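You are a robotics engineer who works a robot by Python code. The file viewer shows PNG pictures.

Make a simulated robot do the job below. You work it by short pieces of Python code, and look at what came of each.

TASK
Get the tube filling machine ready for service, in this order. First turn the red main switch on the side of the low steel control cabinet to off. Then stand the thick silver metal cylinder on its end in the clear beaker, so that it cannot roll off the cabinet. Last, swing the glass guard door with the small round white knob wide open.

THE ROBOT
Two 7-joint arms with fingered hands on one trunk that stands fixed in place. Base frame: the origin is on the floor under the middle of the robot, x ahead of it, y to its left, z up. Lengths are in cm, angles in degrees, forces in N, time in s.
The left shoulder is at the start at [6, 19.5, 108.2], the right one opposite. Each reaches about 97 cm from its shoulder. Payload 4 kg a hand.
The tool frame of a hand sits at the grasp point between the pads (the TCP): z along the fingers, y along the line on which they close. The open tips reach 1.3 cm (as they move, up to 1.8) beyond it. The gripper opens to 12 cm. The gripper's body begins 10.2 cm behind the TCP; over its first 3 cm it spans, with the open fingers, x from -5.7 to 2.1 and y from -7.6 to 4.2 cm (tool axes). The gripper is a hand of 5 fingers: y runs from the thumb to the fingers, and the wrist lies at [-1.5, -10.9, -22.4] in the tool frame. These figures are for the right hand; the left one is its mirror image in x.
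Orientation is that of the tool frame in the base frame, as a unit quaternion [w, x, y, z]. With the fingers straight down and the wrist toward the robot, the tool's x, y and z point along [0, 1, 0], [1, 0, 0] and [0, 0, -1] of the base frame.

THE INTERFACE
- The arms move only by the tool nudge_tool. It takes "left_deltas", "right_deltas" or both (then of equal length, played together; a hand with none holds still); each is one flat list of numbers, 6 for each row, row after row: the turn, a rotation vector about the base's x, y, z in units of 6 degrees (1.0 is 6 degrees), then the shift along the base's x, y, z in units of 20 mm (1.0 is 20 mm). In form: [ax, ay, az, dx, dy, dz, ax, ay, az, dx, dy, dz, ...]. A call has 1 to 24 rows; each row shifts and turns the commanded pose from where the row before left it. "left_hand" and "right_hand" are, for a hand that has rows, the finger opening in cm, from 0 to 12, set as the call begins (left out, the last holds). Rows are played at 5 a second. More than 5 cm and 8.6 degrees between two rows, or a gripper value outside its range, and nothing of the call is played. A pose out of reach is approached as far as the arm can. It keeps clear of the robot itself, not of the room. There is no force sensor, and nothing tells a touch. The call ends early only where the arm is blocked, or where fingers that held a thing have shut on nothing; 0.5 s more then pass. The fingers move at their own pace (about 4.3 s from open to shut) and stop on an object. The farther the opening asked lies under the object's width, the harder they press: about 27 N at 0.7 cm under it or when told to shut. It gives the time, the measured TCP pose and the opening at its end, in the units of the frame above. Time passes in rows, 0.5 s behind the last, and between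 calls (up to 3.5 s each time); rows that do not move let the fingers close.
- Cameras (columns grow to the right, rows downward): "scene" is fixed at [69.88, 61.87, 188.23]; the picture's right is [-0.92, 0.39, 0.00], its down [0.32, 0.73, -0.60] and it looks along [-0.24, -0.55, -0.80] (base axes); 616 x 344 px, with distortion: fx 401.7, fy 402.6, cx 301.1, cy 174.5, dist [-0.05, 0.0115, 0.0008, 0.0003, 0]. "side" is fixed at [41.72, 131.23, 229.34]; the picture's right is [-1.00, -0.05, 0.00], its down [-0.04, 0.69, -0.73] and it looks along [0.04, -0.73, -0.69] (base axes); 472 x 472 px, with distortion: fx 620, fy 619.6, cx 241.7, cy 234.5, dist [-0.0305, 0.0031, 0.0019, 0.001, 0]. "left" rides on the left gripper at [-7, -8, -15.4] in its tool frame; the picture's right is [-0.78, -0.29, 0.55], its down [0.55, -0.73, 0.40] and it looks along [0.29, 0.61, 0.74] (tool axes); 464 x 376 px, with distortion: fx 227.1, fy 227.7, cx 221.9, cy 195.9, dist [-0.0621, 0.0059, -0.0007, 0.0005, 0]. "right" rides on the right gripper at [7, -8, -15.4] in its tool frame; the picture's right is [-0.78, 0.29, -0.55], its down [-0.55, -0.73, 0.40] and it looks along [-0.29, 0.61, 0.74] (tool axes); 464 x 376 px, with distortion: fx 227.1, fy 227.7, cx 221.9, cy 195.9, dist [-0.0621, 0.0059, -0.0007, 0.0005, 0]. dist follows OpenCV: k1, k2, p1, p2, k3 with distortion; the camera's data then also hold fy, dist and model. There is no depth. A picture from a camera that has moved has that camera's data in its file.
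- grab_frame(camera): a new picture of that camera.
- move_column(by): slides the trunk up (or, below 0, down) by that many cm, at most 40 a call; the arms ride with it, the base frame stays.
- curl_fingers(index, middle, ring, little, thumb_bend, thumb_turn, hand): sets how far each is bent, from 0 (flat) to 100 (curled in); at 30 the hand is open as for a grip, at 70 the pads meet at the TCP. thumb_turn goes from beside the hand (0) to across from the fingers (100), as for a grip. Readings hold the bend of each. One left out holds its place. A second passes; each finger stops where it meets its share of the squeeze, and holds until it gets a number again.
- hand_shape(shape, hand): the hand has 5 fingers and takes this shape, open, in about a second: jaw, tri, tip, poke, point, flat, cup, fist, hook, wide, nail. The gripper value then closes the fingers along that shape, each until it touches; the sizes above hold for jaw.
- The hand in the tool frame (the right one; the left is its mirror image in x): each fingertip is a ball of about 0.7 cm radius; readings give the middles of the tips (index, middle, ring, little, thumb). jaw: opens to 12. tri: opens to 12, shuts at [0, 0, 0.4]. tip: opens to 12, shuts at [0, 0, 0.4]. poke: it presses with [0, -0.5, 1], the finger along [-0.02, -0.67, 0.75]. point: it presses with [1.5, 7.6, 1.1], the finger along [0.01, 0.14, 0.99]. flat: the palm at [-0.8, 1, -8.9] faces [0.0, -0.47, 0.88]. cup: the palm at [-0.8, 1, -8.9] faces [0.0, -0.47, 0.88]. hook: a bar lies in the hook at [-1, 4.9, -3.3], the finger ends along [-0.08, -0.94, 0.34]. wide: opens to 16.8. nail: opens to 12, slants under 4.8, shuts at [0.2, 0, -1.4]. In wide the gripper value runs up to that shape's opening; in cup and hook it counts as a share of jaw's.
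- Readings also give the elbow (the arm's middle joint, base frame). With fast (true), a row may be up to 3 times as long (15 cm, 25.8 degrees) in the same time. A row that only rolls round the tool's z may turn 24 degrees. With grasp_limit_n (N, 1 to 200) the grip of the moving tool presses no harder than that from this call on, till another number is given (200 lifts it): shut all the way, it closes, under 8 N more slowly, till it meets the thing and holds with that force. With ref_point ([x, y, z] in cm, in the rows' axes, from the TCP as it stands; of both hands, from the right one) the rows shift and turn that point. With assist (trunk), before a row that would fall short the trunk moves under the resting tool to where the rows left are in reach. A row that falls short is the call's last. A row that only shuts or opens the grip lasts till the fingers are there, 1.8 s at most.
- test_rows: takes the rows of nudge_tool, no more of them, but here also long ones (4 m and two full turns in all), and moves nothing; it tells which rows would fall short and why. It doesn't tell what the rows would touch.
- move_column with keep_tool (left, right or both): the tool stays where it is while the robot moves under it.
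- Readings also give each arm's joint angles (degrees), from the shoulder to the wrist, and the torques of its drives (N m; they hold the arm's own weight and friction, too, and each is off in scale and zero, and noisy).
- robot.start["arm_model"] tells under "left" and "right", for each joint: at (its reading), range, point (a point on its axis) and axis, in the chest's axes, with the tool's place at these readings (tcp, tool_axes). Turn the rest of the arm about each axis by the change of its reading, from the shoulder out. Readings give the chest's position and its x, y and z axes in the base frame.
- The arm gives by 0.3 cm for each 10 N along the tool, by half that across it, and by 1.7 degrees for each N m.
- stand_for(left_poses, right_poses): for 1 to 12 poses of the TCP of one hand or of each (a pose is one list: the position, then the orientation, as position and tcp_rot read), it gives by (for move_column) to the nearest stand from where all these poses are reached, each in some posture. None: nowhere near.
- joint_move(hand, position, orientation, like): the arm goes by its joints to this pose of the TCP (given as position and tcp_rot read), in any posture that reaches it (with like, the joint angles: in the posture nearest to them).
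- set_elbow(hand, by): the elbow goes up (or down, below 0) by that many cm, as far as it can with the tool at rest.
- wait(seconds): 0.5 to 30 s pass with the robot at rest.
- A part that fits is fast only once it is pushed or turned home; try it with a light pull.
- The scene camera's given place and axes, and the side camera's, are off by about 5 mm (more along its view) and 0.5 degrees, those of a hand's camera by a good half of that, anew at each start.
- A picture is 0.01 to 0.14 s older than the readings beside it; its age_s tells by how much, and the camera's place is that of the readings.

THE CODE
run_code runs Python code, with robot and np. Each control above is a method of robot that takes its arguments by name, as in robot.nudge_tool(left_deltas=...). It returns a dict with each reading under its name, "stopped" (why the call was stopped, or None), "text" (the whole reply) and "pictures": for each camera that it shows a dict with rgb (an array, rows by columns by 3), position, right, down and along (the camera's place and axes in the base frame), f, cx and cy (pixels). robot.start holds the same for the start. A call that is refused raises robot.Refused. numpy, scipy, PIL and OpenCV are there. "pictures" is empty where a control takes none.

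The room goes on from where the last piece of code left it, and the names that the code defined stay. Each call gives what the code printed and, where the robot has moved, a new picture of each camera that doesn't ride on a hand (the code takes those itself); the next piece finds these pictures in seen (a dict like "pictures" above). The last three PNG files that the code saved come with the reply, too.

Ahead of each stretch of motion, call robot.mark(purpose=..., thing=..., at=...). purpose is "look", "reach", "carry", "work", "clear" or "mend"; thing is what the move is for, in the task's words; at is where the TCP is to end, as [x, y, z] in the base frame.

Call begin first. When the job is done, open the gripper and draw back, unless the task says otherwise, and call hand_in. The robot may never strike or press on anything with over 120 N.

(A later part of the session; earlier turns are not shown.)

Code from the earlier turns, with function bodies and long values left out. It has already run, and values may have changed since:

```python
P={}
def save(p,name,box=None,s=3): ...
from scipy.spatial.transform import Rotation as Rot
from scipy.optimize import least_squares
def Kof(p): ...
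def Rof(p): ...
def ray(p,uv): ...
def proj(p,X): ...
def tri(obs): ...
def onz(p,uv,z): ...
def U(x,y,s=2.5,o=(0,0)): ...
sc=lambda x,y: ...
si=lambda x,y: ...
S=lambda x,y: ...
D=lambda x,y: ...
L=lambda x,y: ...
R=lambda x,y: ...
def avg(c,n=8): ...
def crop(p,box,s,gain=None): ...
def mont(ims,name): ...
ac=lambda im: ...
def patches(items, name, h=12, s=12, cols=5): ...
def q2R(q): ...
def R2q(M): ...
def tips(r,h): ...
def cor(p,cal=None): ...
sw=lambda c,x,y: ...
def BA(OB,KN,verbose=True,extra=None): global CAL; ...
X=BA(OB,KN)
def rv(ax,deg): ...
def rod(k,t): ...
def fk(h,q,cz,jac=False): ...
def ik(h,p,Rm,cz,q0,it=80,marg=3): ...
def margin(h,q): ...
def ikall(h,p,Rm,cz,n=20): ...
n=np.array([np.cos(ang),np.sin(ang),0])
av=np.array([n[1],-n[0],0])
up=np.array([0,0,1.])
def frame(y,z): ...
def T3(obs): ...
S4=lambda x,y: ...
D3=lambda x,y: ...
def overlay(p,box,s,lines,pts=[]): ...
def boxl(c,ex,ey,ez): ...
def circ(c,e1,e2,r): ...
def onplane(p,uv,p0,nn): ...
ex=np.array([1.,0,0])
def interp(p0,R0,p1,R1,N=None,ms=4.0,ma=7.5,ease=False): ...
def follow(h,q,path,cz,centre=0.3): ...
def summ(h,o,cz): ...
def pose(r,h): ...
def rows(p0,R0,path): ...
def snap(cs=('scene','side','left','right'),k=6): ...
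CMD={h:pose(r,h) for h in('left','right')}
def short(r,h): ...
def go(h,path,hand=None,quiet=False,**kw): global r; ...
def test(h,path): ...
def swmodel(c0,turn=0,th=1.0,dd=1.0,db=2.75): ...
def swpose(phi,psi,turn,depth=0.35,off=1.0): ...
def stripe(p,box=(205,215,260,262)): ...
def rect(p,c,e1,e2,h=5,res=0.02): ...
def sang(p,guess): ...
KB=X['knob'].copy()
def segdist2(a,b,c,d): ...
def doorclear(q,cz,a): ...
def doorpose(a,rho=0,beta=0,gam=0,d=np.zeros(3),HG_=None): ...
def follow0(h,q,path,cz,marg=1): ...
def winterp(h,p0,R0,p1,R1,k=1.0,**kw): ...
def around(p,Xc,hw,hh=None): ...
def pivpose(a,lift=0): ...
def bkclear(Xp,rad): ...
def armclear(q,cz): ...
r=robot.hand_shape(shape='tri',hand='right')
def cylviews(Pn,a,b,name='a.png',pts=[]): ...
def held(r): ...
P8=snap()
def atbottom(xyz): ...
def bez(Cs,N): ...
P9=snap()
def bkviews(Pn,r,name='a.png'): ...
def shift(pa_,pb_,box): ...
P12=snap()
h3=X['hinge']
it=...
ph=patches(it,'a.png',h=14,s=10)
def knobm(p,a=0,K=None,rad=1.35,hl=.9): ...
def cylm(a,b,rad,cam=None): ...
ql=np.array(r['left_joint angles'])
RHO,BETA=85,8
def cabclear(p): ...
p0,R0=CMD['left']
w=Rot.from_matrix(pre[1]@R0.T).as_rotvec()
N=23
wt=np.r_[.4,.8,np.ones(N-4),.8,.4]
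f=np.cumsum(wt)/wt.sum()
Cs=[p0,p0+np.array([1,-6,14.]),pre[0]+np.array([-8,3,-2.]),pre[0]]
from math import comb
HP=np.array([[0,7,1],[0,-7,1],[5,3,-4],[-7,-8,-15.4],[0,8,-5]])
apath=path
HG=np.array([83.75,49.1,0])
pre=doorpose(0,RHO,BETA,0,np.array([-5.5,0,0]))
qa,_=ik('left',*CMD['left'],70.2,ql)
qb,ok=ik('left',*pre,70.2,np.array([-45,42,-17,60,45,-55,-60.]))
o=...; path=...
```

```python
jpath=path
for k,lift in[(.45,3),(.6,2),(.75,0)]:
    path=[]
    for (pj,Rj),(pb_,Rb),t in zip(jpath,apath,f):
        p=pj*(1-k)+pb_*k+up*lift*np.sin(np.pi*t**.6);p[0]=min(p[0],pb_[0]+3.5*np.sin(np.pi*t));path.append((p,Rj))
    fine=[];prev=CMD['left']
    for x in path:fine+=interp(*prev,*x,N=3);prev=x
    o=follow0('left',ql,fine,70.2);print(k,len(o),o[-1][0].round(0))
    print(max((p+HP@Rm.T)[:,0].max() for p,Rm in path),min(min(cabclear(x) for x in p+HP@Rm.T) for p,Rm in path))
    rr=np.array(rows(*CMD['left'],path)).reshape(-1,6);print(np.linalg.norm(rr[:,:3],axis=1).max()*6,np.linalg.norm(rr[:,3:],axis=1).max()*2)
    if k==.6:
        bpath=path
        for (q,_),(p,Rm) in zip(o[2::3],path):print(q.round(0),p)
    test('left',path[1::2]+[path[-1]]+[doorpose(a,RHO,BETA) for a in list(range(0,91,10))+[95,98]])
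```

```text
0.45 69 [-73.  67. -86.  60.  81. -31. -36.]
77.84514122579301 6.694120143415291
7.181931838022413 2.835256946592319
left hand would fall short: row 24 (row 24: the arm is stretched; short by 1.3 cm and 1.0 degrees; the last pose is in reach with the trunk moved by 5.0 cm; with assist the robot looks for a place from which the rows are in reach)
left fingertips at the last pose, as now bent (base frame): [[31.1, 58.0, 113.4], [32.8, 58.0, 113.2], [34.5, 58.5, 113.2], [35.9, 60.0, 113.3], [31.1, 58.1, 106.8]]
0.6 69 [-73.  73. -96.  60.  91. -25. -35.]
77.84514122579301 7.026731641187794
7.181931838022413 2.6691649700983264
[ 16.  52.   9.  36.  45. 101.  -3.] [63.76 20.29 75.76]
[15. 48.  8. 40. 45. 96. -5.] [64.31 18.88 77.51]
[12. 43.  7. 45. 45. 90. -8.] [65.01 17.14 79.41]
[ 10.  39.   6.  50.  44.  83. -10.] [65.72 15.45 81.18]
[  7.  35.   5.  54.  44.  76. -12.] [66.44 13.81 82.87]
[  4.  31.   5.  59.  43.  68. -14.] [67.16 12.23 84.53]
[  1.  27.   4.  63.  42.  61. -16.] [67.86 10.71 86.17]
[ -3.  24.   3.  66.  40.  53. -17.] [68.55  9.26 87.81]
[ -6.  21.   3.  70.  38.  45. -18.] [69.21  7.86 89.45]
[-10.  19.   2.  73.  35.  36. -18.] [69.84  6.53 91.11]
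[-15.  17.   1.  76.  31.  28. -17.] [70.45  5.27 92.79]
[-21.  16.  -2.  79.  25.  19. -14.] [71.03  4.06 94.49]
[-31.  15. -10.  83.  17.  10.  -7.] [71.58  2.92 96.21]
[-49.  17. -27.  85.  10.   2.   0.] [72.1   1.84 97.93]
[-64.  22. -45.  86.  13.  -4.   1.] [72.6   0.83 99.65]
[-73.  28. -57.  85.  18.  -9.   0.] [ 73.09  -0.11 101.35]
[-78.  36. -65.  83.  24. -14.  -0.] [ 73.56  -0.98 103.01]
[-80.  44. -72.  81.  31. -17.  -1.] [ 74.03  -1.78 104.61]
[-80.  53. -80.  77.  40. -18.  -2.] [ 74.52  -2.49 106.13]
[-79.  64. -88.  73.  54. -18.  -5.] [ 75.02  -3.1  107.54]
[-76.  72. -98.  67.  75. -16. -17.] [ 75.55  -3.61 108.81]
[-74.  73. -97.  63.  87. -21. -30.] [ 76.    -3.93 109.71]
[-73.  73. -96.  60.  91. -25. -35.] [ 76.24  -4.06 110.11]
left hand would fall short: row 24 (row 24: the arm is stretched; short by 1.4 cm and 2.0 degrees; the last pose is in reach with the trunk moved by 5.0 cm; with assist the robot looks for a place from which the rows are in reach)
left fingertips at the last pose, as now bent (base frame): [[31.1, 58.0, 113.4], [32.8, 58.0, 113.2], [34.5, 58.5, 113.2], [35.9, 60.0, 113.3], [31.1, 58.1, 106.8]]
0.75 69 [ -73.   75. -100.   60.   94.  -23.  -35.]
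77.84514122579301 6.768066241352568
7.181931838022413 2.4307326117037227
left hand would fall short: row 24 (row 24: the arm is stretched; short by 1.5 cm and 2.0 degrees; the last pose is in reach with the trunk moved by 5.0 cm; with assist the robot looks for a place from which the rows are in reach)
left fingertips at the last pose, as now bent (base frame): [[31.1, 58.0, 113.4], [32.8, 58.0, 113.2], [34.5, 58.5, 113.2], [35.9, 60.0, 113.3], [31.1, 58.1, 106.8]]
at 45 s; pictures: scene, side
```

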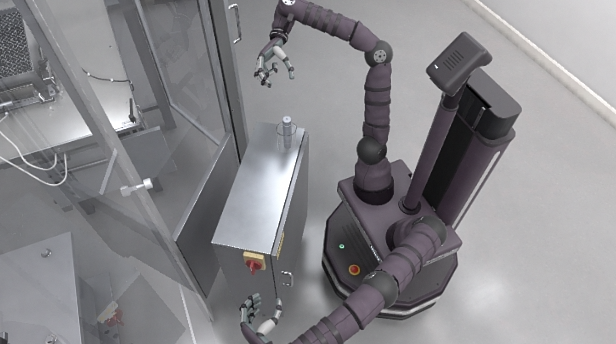

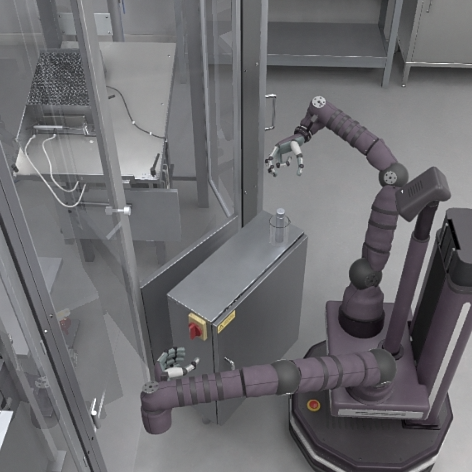

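```python
qb,ok=ik('left',*pre,70.2,np.array([-38,40,0,62,35,-60,-62.]))
def jq(x,t): return qa+(qb-qa)*t+x[:7]*np.sin(np.pi*t)+x[7:14]*np.sin(2*np.pi*t)
def cost(x):
    o=list(x[:7]/10*np.array([1,1,1.5,1,1,1,1]))+list(x[7:]/5)
    for t in f[:-1]:
        T_,RT,_=fk('left',jq(x,t),70.2);H=T_+HP@RT.T
        o+=[max(H[:,0].max()-79.5,0),max(6.5-min(cabclear(h) for h in H),0)]
    return o
s=least_squares(cost,np.zeros(14));print(s.x)
path=[]
for t in f:
    T_,RT,_=fk('left',jq(s.x,t),70.2);u_,_,vt=np.linalg.svd(RT);path.append((T_,u_@vt))
path[-1]=pre
fine=[];prev=CMD['left']
for x in path:fine+=interp(*prev,*x,N=3);prev=x
o=follow0('left',ql,fine,70.2);print(len(o),o[-1][0].round(0))
print(max((p+HP@Rm.T)[:,0].max() for p,Rm in path),min(min(cabclear(x) for x in p+HP@Rm.T) for p,Rm in path))
rr=np.array(rows(*CMD['left'],path)).reshape(-1,6);print(np.linalg.norm(rr[:,:3],axis=1)*6,np.linalg.norm(rr[:,3:],axis=1)*2)
for (q,_),(p,Rm) in zip(o[2::3],path):print(q.round(0),p,fk('left',q,70.2)[2][[3,5]].round(0).tolist())
cpath=path
test('left',path[1::2]+[path[-1]]+[doorpose(a,RHO,BETA) for a in list(range(0,91,10))+[95]])
```

```text
[-10.63 -11.03   3.39  -1.16   0.97   4.45  -0.39   1.74  -1.31  -0.46  -0.45   0.64   0.93  -0.11]
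69 [-43.  37.  -3.  65.  35. -61. -61.]
79.62855459695616 6.41004157437455
[3.18 6.38 7.96 7.87 7.71 7.5  7.25 6.99 6.75 6.54 6.39 6.31 6.32 6.42 6.58 6.8  7.05 7.31 7.55 7.75 7.9  6.38 3.2 ] [1.95 3.9  4.87 4.83 4.76 4.64 4.46 4.22 3.91 3.54 3.11 2.63 2.11 1.57 1.08 0.78 0.91 1.29 1.71 2.07 2.35 2.01 1.03]
[ 16.  53.   9.  34.  45. 101.  -4.] [64.38 19.62 75.57] [[35.0, 33.0, 85.0], [69.0, 43.0, 81.0]]
[13. 51.  9. 35. 45. 96. -6.] [66.01 16.9  77.83] [[35.0, 32.0, 86.0], [70.0, 41.0, 84.0]]
[ 9. 48.  9. 36. 45. 89. -9.] [67.83 13.53 80.84] [[35.0, 30.0, 88.0], [70.0, 37.0, 88.0]]
[  5.  46.   9.  38.  45.  82. -12.] [69.38 10.21 83.98] [[34.0, 29.0, 90.0], [69.0, 34.0, 92.0]]
[  1.  43.   9.  39.  44.  75. -15.] [70.66  6.93 87.19] [[33.0, 27.0, 92.0], [68.0, 31.0, 95.0]]
[ -3.  41.   9.  40.  44.  68. -17.] [71.69  3.72 90.37] [[32.0, 26.0, 93.0], [67.0, 27.0, 98.0]]
[ -6.  39.   9.  42.  43.  60. -20.] [72.5   0.6  93.45] [[31.0, 25.0, 95.0], [66.0, 24.0, 100.0]]
[-10.  38.   8.  43.  43.  53. -23.] [73.11 -2.4  96.36] [[30.0, 24.0, 96.0], [65.0, 20.0, 102.0]]
[-14.  37.   8.  44.  42.  45. -26.] [73.58 -5.22 99.02] [[29.0, 23.0, 97.0], [64.0, 17.0, 104.0]]
[-18.  36.   8.  46.  42.  38. -29.] [ 73.94  -7.8  101.41] [[28.0, 21.0, 98.0], [62.0, 14.0, 105.0]]
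[-21.  35.   8.  48.  41.  30. -31.] [ 74.24 -10.1  103.49] [[27.0, 20.0, 98.0], [61.0, 11.0, 106.0]]
[-24.  34.   7.  49.  41.  22. -34.] [ 74.52 -12.03 105.25] [[27.0, 19.0, 99.0], [60.0, 8.0, 107.0]]
[-27.  34.   7.  51.  40.  14. -37.] [ 74.83 -13.54 106.69] [[26.0, 19.0, 99.0], [59.0, 5.0, 107.0]]
[-30.  34.   7.  52.  39.   6. -40.] [ 75.18 -14.55 107.84] [[26.0, 18.0, 100.0], [57.0, 3.0, 107.0]]
[-32.  34.   7.  54.  39.  -2. -43.] [ 75.59 -15.04 108.71] [[25.0, 17.0, 100.0], [56.0, 1.0, 106.0]]
[-34.  35.   7.  56.  37. -11. -46.] [ 76.03 -14.95 109.35] [[25.0, 16.0, 100.0], [56.0, -1.0, 106.0]]
[-36.  35.   6.  57.  36. -19. -48.] [ 76.48 -14.29 109.79] [[25.0, 16.0, 100.0], [55.0, -3.0, 105.0]]
[-37.  35.   4.  59.  36. -27. -50.] [ 76.88 -13.09 110.06] [[24.0, 15.0, 100.0], [54.0, -4.0, 104.0]]
[-39.  36.   3.  61.  35. -35. -53.] [ 77.15 -11.41 110.21] [[24.0, 15.0, 100.0], [54.0, -5.0, 103.0]]
[-40.  36.   1.  62.  35. -43. -55.] [ 77.22  -9.34 110.25] [[24.0, 14.0, 100.0], [54.0, -6.0, 102.0]]
[-41.  37.  -0.  64.  35. -51. -58.] [ 76.99  -7.01 110.22] [[24.0, 14.0, 100.0], [54.0, -6.0, 101.0]]
[-42.  37.  -2.  65.  35. -58. -60.] [ 76.55  -5.05 110.15] [[24.0, 13.0, 100.0], [54.0, -6.0, 100.0]]
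[-43.  37.  -3.  65.  35. -61. -61.] [ 76.24  -4.06 110.11] [[24.0, 13.0, 100.0], [54.0, -7.0, 99.0]]
every row is in reach
left fingertips at the last pose, as now bent (base frame): [[30.7, 55.2, 113.4], [32.4, 55.3, 113.2], [34.1, 55.9, 113.2], [35.4, 57.4, 113.3], [30.7, 55.4, 106.8]]
at 45 s; pictures: scene, side
```

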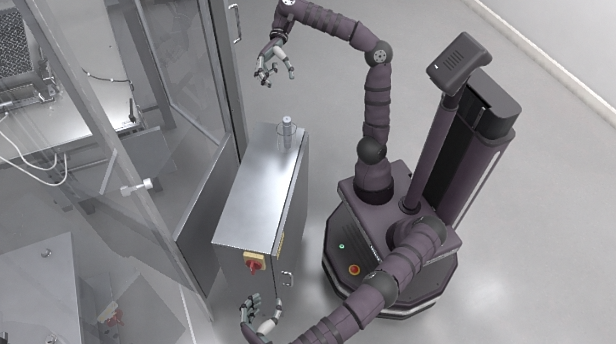

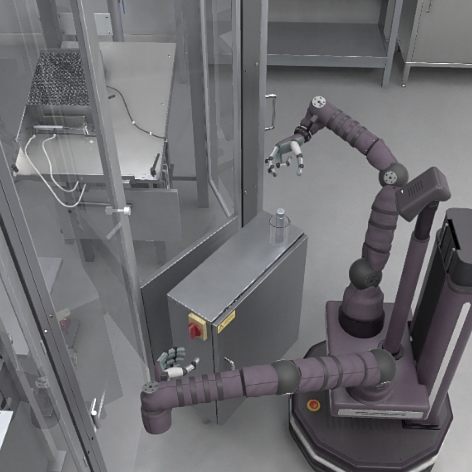

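```python
def cost(x):
    o=list(x[:7]/10*np.array([1,1,1.5,1,1,1,1]))+list(x[7:]/5)
    for t in f[:-1]:
        T_,RT,_=fk('left',jq(x,t),70.2);H=T_+HP@RT.T
        o+=[max(H[:,0].max()-79.5,0),max(6.5-min(cabclear(h) for h in H),0),max(-6-T_[1],0),max(T_[2]-110.5,0)]
    return o
s=least_squares(cost,s.x);print(s.x)
path=[]
for t in f:
    T_,RT,_=fk('left',jq(s.x,t),70.2);u_,_,vt=np.linalg.svd(RT);path.append((T_,u_@vt))
path[-1]=pre
fine=[];prev=CMD['left']
for x in path:fine+=interp(*prev,*x,N=3);prev=x
o=follow0('left',ql,fine,70.2);print(len(o),o[-1][0].round(0))
print(max((p+HP@Rm.T)[:,0].max() for p,Rm in path),min(min(cabclear(x) for x in p+HP@Rm.T) for p,Rm in path))
rr=np.array(rows(*CMD['left'],path)).reshape(-1,6);print(np.linalg.norm(rr[:,:3],axis=1)*6,np.linalg.norm(rr[:,3:],axis=1)*2)
for (q,_),(p,Rm) in zip(o[2::3],path):print(q.round(0),p,fk('left',q,70.2)[2][[3,5]].round(0).tolist())
dpath=path
```

```text
[ -6.76 -18.02   2.06   5.94   0.92   3.82  -1.87   0.61   1.51  -0.27  -2.83  -0.06   0.8    0.19]
69 [-42.  37.  -1.  65.  34. -61. -61.]
79.71163658287018 6.4892321689860415
[3.19 6.42 8.05 8.01 7.9  7.74 7.54 7.32 7.09 6.88 6.7  6.56 6.48 6.45 6.47 6.52 6.61 6.7  6.79 6.86 6.91 5.55 2.77] [1.82 3.62 4.49 4.43 4.33 4.19 4.   3.74 3.42 3.06 2.65 2.24 1.82 1.44 1.11 0.85 0.66 0.54 0.45 0.43 0.52 0.58 0.37]
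[ 16.  53.   9.  34.  45. 101.  -4.] [64.36 19.74 75.49] [[35.0, 33.0, 85.0], [69.0, 43.0, 81.0]]
[13. 51.  9. 35. 45. 95. -6.] [65.98 17.28 77.59] [[35.0, 32.0, 86.0], [69.0, 41.0, 84.0]]
[10. 48.  9. 37. 44. 89. -9.] [67.79 14.3  80.41] [[34.0, 31.0, 88.0], [69.0, 38.0, 88.0]]
[  6.  45.   8.  39.  44.  82. -12.] [69.36 11.44 83.41] [[33.0, 29.0, 90.0], [69.0, 35.0, 92.0]]
[  2.  42.   8.  41.  44.  74. -15.] [70.67  8.71 86.51] [[32.0, 28.0, 92.0], [68.0, 32.0, 95.0]]
[ -1.  39.   8.  43.  43.  67. -18.] [71.72  6.14 89.66] [[31.0, 27.0, 94.0], [67.0, 29.0, 98.0]]
[ -5.  37.   7.  45.  43.  60. -21.] [72.53  3.76 92.77] [[30.0, 26.0, 96.0], [65.0, 26.0, 100.0]]
[ -8.  34.   7.  47.  42.  52. -24.] [73.13  1.6  95.75] [[29.0, 25.0, 97.0], [64.0, 24.0, 102.0]]
[-11.  32.   7.  49.  42.  45. -27.] [73.58 -0.32 98.55] [[27.0, 25.0, 98.0], [62.0, 21.0, 104.0]]
[-14.  30.   7.  52.  41.  37. -30.] [ 73.92  -1.98 101.1 ] [[26.0, 24.0, 99.0], [61.0, 19.0, 106.0]]
[-17.  28.   7.  54.  41.  29. -33.] [ 74.21  -3.35 103.35] [[25.0, 24.0, 100.0], [59.0, 16.0, 107.0]]
[-20.  27.   6.  57.  40.  21. -36.] [ 74.5   -4.44 105.28] [[24.0, 23.0, 101.0], [58.0, 14.0, 107.0]]
[-23.  26.   6.  59.  40.  13. -38.] [ 74.82  -5.24 106.89] [[23.0, 23.0, 101.0], [57.0, 12.0, 108.0]]
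[-25.  26.   6.  61.  39.   5. -41.] [ 75.2   -5.78 108.17] [[23.0, 22.0, 101.0], [56.0, 10.0, 108.0]]
[-28.  26.   5.  62.  38.  -3. -44.] [ 75.64  -6.06 109.15] [[22.0, 21.0, 102.0], [55.0, 8.0, 107.0]]
[-30.  26.   5.  64.  37. -11. -46.] [ 76.1   -6.13 109.86] [[22.0, 21.0, 102.0], [54.0, 6.0, 107.0]]
[-32.  27.   4.  65.  37. -19. -49.] [ 76.56  -6.   110.32] [[22.0, 20.0, 102.0], [54.0, 4.0, 106.0]]
[-34.  29.   3.  65.  36. -27. -51.] [ 76.95  -5.74 110.57] [[23.0, 19.0, 102.0], [54.0, 2.0, 105.0]]
[-36.  30.   2.  66.  36. -35. -54.] [ 77.21  -5.37 110.65] [[23.0, 18.0, 101.0], [54.0, -0.0, 104.0]]
[-38.  32.   1.  66.  35. -43. -56.] [ 77.25  -4.95 110.59] [[23.0, 16.0, 101.0], [54.0, -2.0, 103.0]]
[-40.  34.  -0.  66.  35. -51. -58.] [ 77.01  -4.52 110.42] [[24.0, 15.0, 101.0], [54.0, -4.0, 101.0]]
[-41.  36.  -1.  66.  34. -58. -60.] [ 76.56  -4.21 110.22] [[24.0, 14.0, 100.0], [54.0, -6.0, 100.0]]
[-42.  37.  -1.  65.  34. -61. -61.] [ 76.24  -4.06 110.11] [[24.0, 13.0, 100.0], [54.0, -7.0, 99.0]]
at 45 s; pictures: none, as the robot has not moved
```

```python
robot.mark(purpose='reach',thing='small round white knob of the glass guard door',at=doorpose(0,RHO,BETA)[0].round(1).tolist())
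r=robot.hand_shape(shape='tri',hand='left')
t=robot.test_rows(left_deltas=rows(*CMD['left'],dpath))['text'];print(t)
if t.startswith('every'):
    go('left',dpath,hand=5)
    P13=snap();r13=r
    def kviews(Pn,r,a=0,name='a.png',K=None):
        Q=rv(up,-a);c=HG+Q@((KB if K is None else K)-HG);T=tips(r,'left')[[0,1,4]]
        mont([overlay(Pn[k],around(Pn[k],c,hw),s,knobm(Pn[k],a,K,1.25,.8),T) for k,hw,s in[('scene',35,6),('side',35,6),('right',35,6),('left',52,4)]],name)
    kviews(P13,r)
    overlay(P13['left'],(0,0,464,376),2.5,knobm(P13['left'],0,None,1.25,.8)).save('b.png')
```

```text
every row is in reach
left fingertips at the last pose, as now bent (base frame): [[76.9, -4.3, 116.9], [76.6, -2.5, 116.7], [69.5, -2.7, 109.0], [68.9, -1.5, 108.7], [76.4, -4.6, 103.5]]
t 52.5 stopped None
  position [76.31, -4.11, 110.18]
  tcp_rot [0.484, 0.443, 0.557, 0.509]
  gripper_width 4.95
  bend [53.0, 53.0, 95.0, 96.0, 54.0, 100.0]
  fingertips [[-0.84, 3.19, 0.5], [0.94, 3.24, 0.52], [2.35, -1.05, -6.55], [3.68, -1.05, -7.3], [0.06, -3.29, 0.38]]
  joint angles [-40.8, 36.7, 0.4, 65.6, 33.4, -61.2, -61.7]
  joint torques [-5.9, -19.3, 1.09, -10.32, -1.54, -0.38, 0.21]
  elbow [24.46, 13.5, 99.92]
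  chest [0.12, -0.14, 70.1]
  err [ 0.07 -0.05  0.07] [-0.12  0.04 -0.02]
at 52 s; pictures: scene, side, a.png, b.png
```

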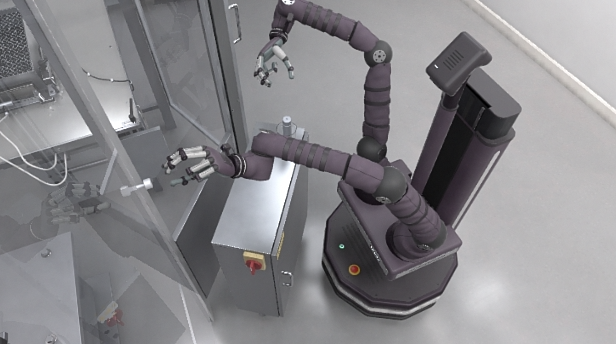

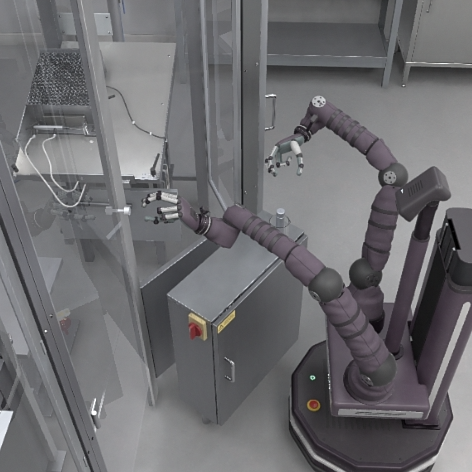

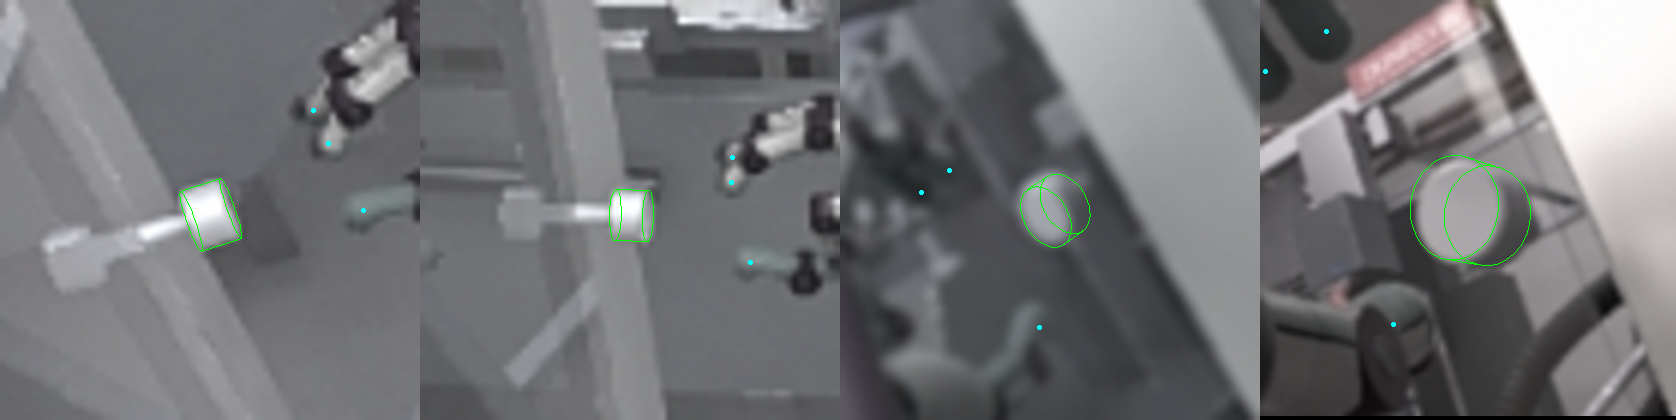

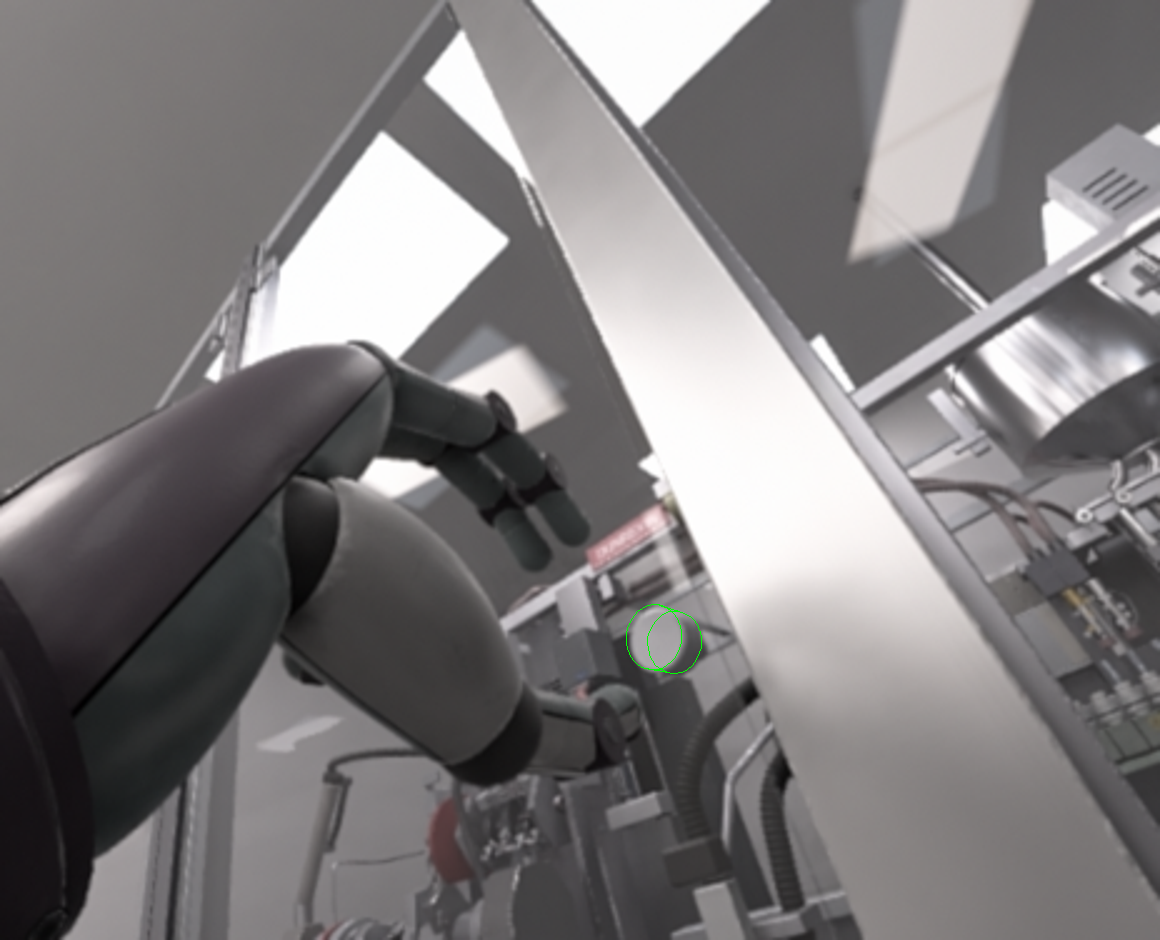

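```python
DK=np.array([0.3,0.12,0.0])
dp=lambda a,e=np.zeros(3):doorpose(a,RHO,BETA,0,DK+e)
test('left',[dp(a) for a in range(0,96,5)])
go('left',[dp(0,np.array([-x,0,0])) for x in(4.6,2.8,1.3,.4,0)],hand=4,quiet=True)
print(tips(r,'left')[[0,1,4]]-KB,r['left_joint torques']);rfree=r
go('left',[dp(0)]*5,hand=0)
print(tips(r,'left')[[0,1,4]]-KB)
P14=snap();r14=r;kviews(P14,r)
```

```text
every row is in reach
left fingertips at the last pose, as now bent (base frame): [[30.5, 54.9, 113.4], [32.3, 55.0, 113.2], [33.0, 62.1, 109.0], [34.2, 63.0, 108.8], [30.8, 55.1, 106.8]]
[[ 0.58 -0.49  2.78]
 [ 0.32  1.22  2.63]
 [ 0.37 -0.15 -2.76]] [-6.89, -21.52, 0.73, -10.44, -1.45, -0.39, 0.21]
t 56.7 stopped None
  position [82.15, -3.7, 110.21]
  tcp_rot [0.483, 0.444, 0.555, 0.512]
  gripper_width 1.11
  bend [65.0, 68.0, 100.0, 100.0, 63.0, 100.0]
  fingertips [[-0.79, 1.35, 0.46], [0.71, 1.05, 0.55], [2.45, -0.61, -7.79], [3.7, -0.73, -8.37], [0.05, -1.89, 0.46]]
  joint angles [-36.9, 46.4, 1.0, 48.6, 32.8, -53.1, -63.4]
  joint torques [-8.92, -20.0, 1.74, -8.54, -1.13, 0.42, 0.28]
  elbow [28.51, 11.05, 96.46]
  chest [0.13, -0.12, 70.1]
  err [0.11 0.24 0.1 ] [ 0.3  -0.1   0.04]
[[ 0.59 -0.4   1.52]
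 [ 0.47  1.07  1.1 ]
 [ 0.48  0.17 -1.78]]
at 57 s; pictures: scene, side, a.png
```

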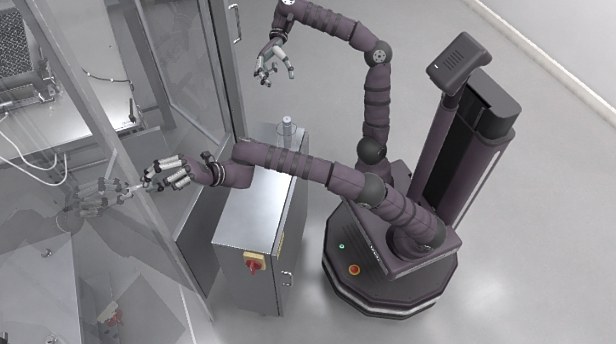

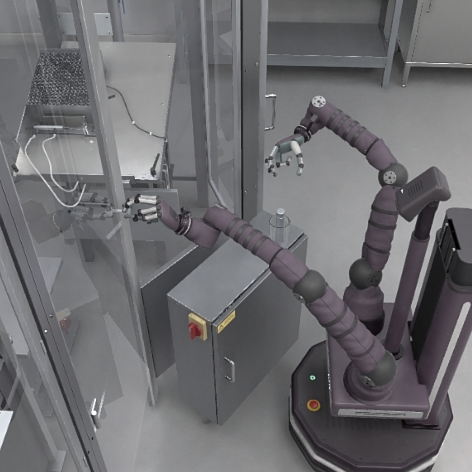

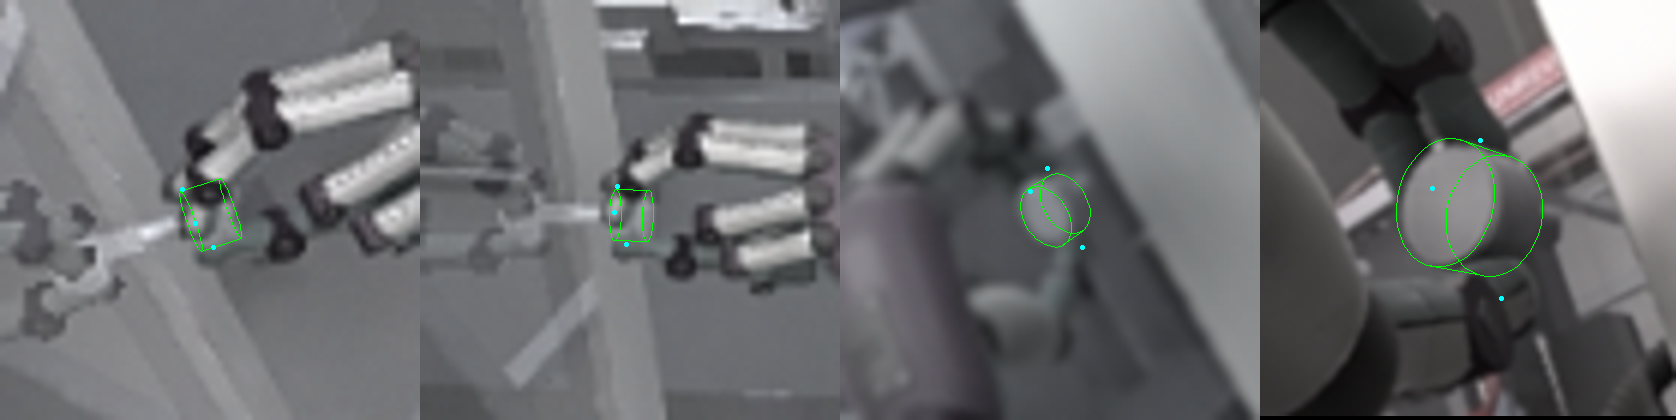

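```python
robot.mark(purpose='work',thing='glass guard door',at=dp(90)[0].round(1).tolist())
def krel(r,a):
    Q=rv(up,-a);return (tips(r,'left')[[0,1,4]]-(HG+Q@(KB-HG)))@Q
go('left',[dp(a) for a in(.3,.7,1.2,1.9,2.8,3.6)])
print(krel(r,3.6))
P15=snap();kviews(P15,r,3.6)
```

```text
t 58.3 stopped None
  position [78.74, -3.61, 110.19]
  tcp_rot [0.498, 0.459, 0.543, 0.496]
  gripper_width 1.09
  bend [65.0, 68.0, 100.0, 100.0, 63.0, 100.0]
  fingertips [[-0.88, 1.44, 0.53], [0.71, 1.05, 0.55], [2.45, -0.61, -7.79], [3.7, -0.73, -8.37], [0.02, -1.75, 0.4]]
  joint angles [-38.2, 38.3, 0.4, 62.2, 30.5, -55.8, -57.7]
  joint torques [-7.83, -17.05, 2.69, -8.02, -0.86, 0.4, 0.34]
  elbow [25.67, 14.0, 99.38]
  chest [0.1, -0.12, 70.1]
  err [0.03 0.12 0.08] [ 0.05 -0.03  0.31]
[[ 0.59 -0.58  1.6 ]
 [ 0.38  0.96  1.07]
 [ 0.33  0.01 -1.66]]
at 58 s; pictures: scene, side, a.png
```

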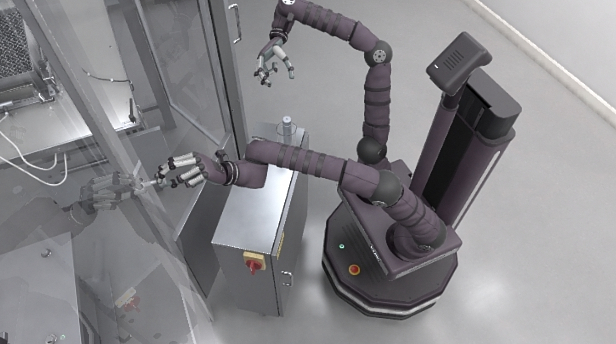

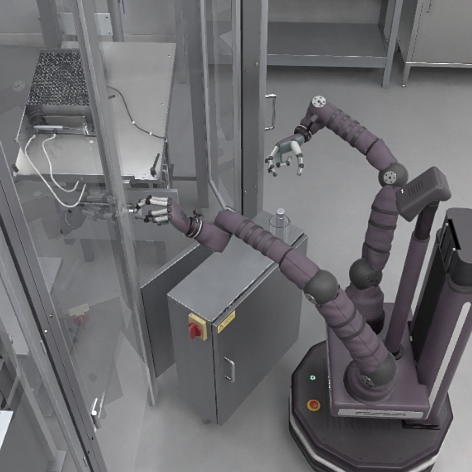

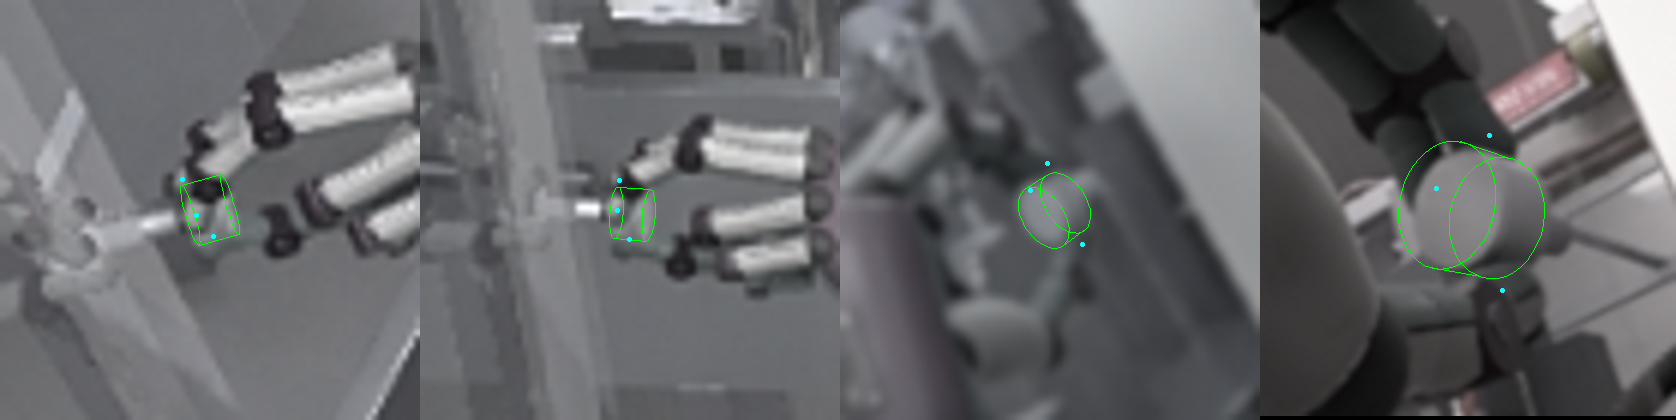

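```python
def ramp(a0,a1,N,k=3):
    w=np.minimum(np.minimum(np.arange(1,N+1),np.arange(N,0,-1)),k);return a0+(a1-a0)*np.cumsum(w)/w.sum()
go('left',[dp(a) for a in ramp(3.6,45,21)])
print(krel(r,45))
P16=snap();kviews(P16,r,45)
As=list(range(47,97,2))
o=follow0('left',np.array(r['left_joint angles']),[dp(a) for a in As],70.2,marg=0)
for (q,_),a in list(zip(o,As))[::3]:print(a,q.round(0),round(doorclear(q,70.2,a)))
test('left',[dp(a) for a in range(48,97,3)])
```

```text
t 63.0 stopped None
  position [45.27, 12.94, 110.08]
  tcp_rot [0.642, 0.62, 0.345, 0.289]
  gripper_width 0.98
  bend [65.0, 69.0, 100.0, 100.0, 62.0, 100.0]
  fingertips [[-0.95, 1.27, 0.52], [0.82, 0.88, 0.48], [2.45, -0.61, -7.79], [3.7, -0.73, -8.37], [-0.1, -1.82, 0.41]]
  joint angles [-46.8, -34.8, -13.0, 133.5, -16.0, -33.8, -3.1]
  joint torques [-3.65, 3.86, 6.38, -8.69, -1.47, -0.96, 0.5]
  elbow [-5.09, 42.36, 95.0]
  chest [0.05, 0.03, 70.39]
  err [ 0.24  0.14 -0.03] [-0.08 -0.26  0.36]
[[ 0.63 -0.52  1.32]
 [ 0.34  1.18  0.79]
 [ 0.42  0.04 -1.83]]
47 [-49. -39. -16. 134. -21. -30.   0.] 26
53 [-60. -52. -24. 135. -35. -18.   8.] 26
59 [-76. -68. -26. 132. -46.   2.  12.] 26
65 [-90. -80. -20. 125. -46.  23.   9.] 26
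71 [-95. -84. -15. 114. -36.  38.   0.] 23
77 [-98. -84. -12. 102. -29.  51.  -5.] 20
83 [-103.  -82.   -9.   87.  -25.   64.   -6.] 16
89 [-107.  -77.   -6.   70.  -23.   77.   -7.] 13
95 [-111.  -66.   -2.   43.  -24.   94.   -8.] 9
every row is in reach
left fingertips at the last pose, as now bent (base frame): [[30.3, 55.8, 111.5], [32.1, 55.9, 111.0], [33.4, 64.3, 109.4], [34.6, 64.9, 109.2], [31.0, 56.0, 108.3]]
at 63 s; pictures: scene, side, a.png
```

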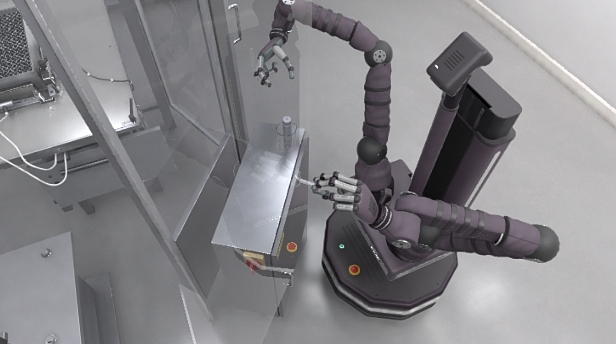

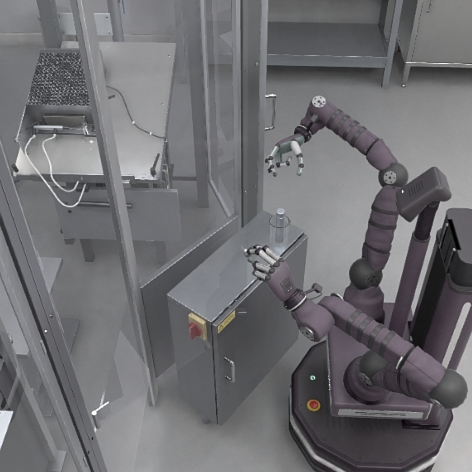

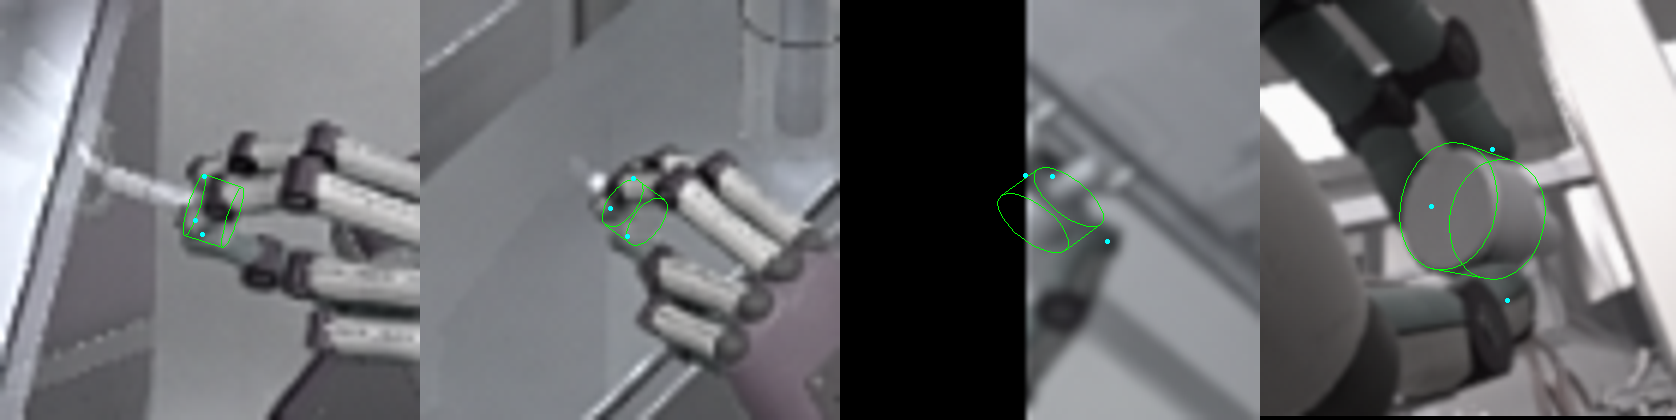

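```python
go('left',[dp(a) for a in ramp(45,84,23)])
print(krel(r,84))
P17=snap();r17=r;kviews(P17,r,84)
As=list(range(86,99,2))
o=follow0('left',np.array(r['left_joint angles']),[dp(a) for a in As],70.2,marg=0)
for (q,_),a in list(zip(o,As)):print(a,q.round(0),round(doorclear(q,70.2,a)),fk('left',q,70.2)[2][[3,5]].round(0).tolist())
```

```text
t 68.2 stopped None
  position [31.05, 45.27, 110.14]
  tcp_rot [0.7, 0.703, 0.116, 0.057]
  gripper_width 1.23
  bend [65.0, 70.0, 100.0, 100.0, 62.0, 100.0]
  fingertips [[-0.07, 1.4, 0.35], [0.92, 0.66, 0.51], [2.45, -0.61, -7.79], [3.7, -0.73, -8.37], [0.04, -1.83, 0.27]]
  joint angles [-103.0, -80.3, -8.8, 84.0, -24.3, 66.2, -7.0]
  joint torques [-2.2, 24.16, 4.13, 3.21, 1.77, -0.77, 0.51]
  elbow [14.45, 53.79, 67.55]
  chest [0.01, -0.03, 70.11]
  err [0.23 0.01 0.03] [ 0.18 -0.2   0.05]
[[ 0.29  0.29  1.44]
 [ 0.31  1.23  0.62]
 [ 0.19  0.12 -1.79]]
86 [-104.  -79.   -8.   79.  -23.   70.   -7.] 15 [[15.0, 54.0, 69.0], [27.0, 69.0, 99.0]]
88 [-105.  -77.   -7.   73.  -23.   75.   -7.] 14 [[15.0, 54.0, 70.0], [27.0, 71.0, 99.0]]
90 [-107.  -75.   -6.   66.  -22.   80.   -7.] 12 [[16.0, 53.0, 71.0], [28.0, 73.0, 99.0]]
92 [-108.  -72.   -5.   58.  -22.   85.   -7.] 11 [[17.0, 53.0, 73.0], [29.0, 75.0, 99.0]]
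94 [-110.  -69.   -4.   49.  -23.   91.   -8.] 10 [[17.0, 53.0, 76.0], [30.0, 77.0, 99.0]]
96 [-112.  -63.   -2.   35.  -24.   98.   -9.] 8 [[17.0, 52.0, 79.0], [31.0, 79.0, 99.0]]
at 68 s; pictures: scene, side, a.png
```

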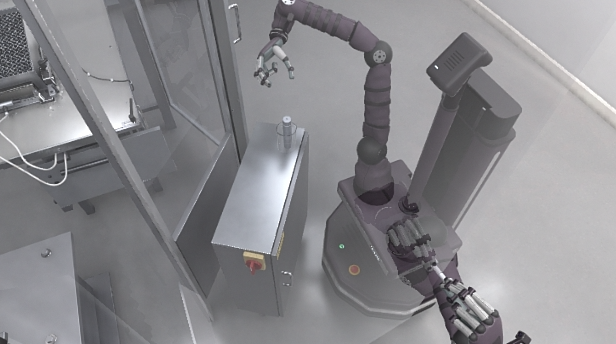

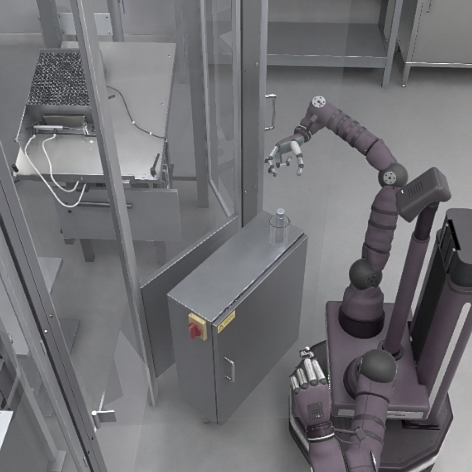

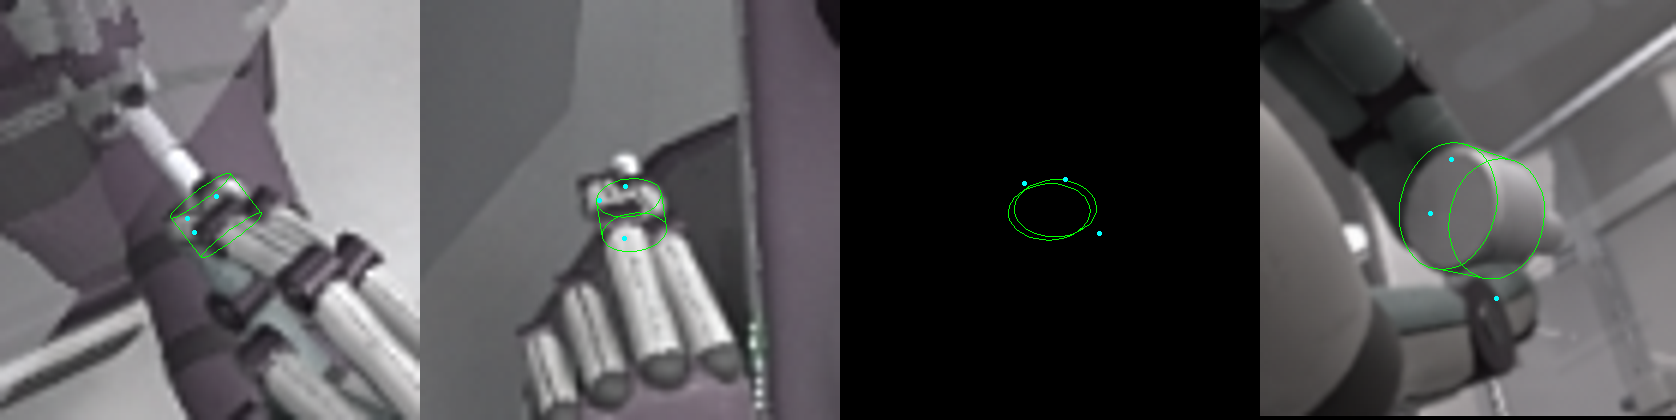

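```python
E=np.array([0,-.2,0])
go('left',[dp(a,E*min(1,(i+1)/3)) for i,a in enumerate(ramp(84,90,7,2))])
print(krel(r,90))
P18=snap();kviews(P18,r,90)
```

```text
t 70.1 stopped None
  position [31.01, 50.9, 110.13]
  tcp_rot [0.703, 0.706, 0.086, 0.015]
  gripper_width 0.77
  bend [65.0, 70.0, 100.0, 100.0, 63.0, 100.0]
  fingertips [[-1.19, 1.24, 0.45], [1.04, 0.55, 0.52], [2.45, -0.61, -7.79], [3.7, -0.73, -8.37], [0.45, -1.67, 0.31]]
  joint angles [-107.0, -75.5, -5.6, 66.5, -23.5, 79.4, -6.4]
  joint torques [-1.61, 27.35, 6.04, 5.47, 3.44, -0.73, 0.51]
  elbow [16.06, 53.54, 71.3]
  chest [0.25, 0.06, 70.53]
  err [0.5  0.09 0.02] [-0.15  0.76  0.21]
[[ 0.44 -0.72  1.38]
 [ 0.19  1.42  0.47]
 [ 0.08  0.59 -1.68]]
at 70 s; pictures: scene, side, a.png
```

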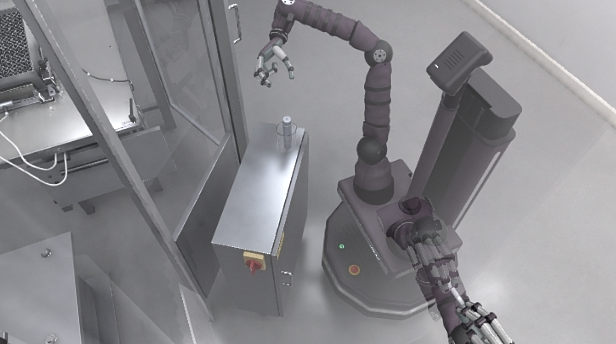

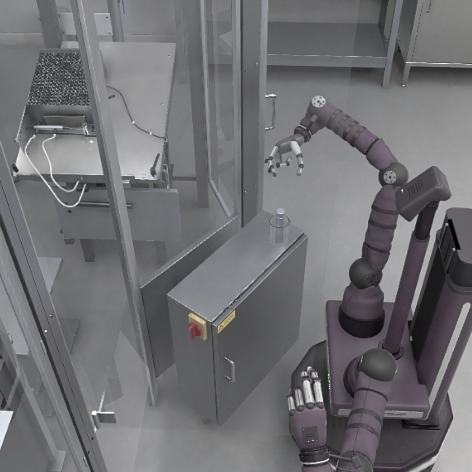

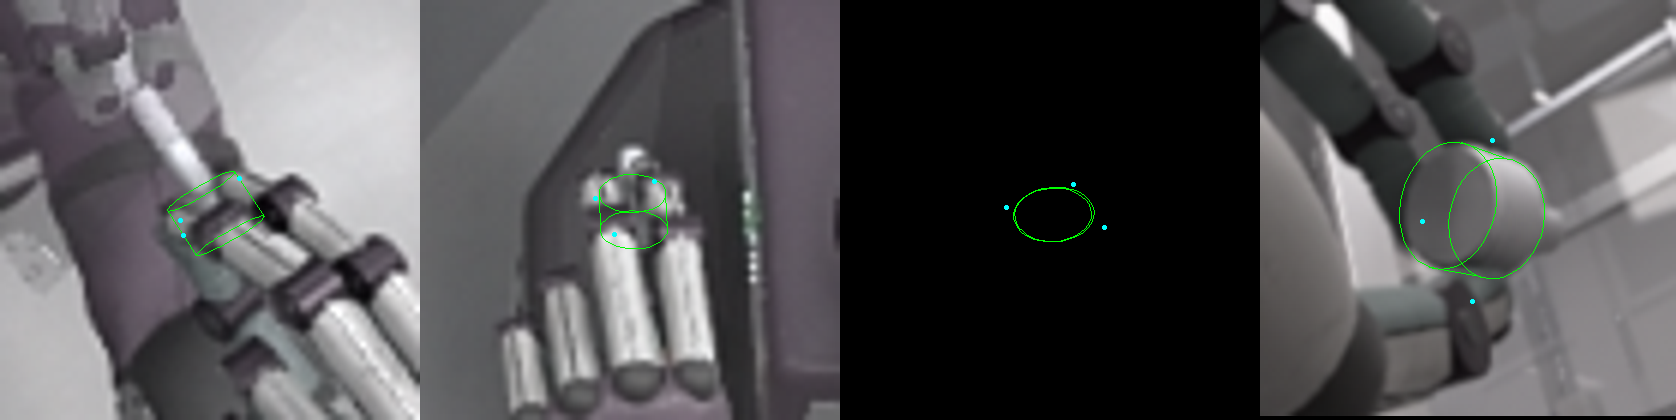

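```python
E=np.array([0,.15,0])
go('left',[dp(90.4,E*0),dp(90.9,E),dp(91.3,E)])
print(krel(r,91.3))
P19=snap();kviews(P19,r,91.3)
```

```text
t 71.2 stopped None
  position [31.11, 52.27, 110.09]
  tcp_rot [0.702, 0.708, 0.077, 0.009]
  gripper_width 0.77
  bend [65.0, 70.0, 100.0, 100.0, 63.0, 100.0]
  fingertips [[-1.2, 1.28, 0.45], [0.88, 0.52, 0.52], [2.45, -0.61, -7.79], [3.7, -0.73, -8.37], [0.31, -1.6, 0.29]]
  joint angles [-108.1, -73.5, -5.0, 61.0, -23.3, 83.1, -6.9]
  joint torques [-2.54, 26.42, 3.29, 5.36, 2.0, -0.68, 0.24]
  elbow [16.24, 53.17, 72.58]
  chest [0.05, 0.04, 70.49]
  err [ 0.2   0.26 -0.02] [0.06 0.53 0.28]
[[ 0.27 -0.68  1.38]
 [ 0.04  1.3   0.42]
 [-0.1   0.5  -1.63]]
at 71 s; pictures: scene, side, a.png
```

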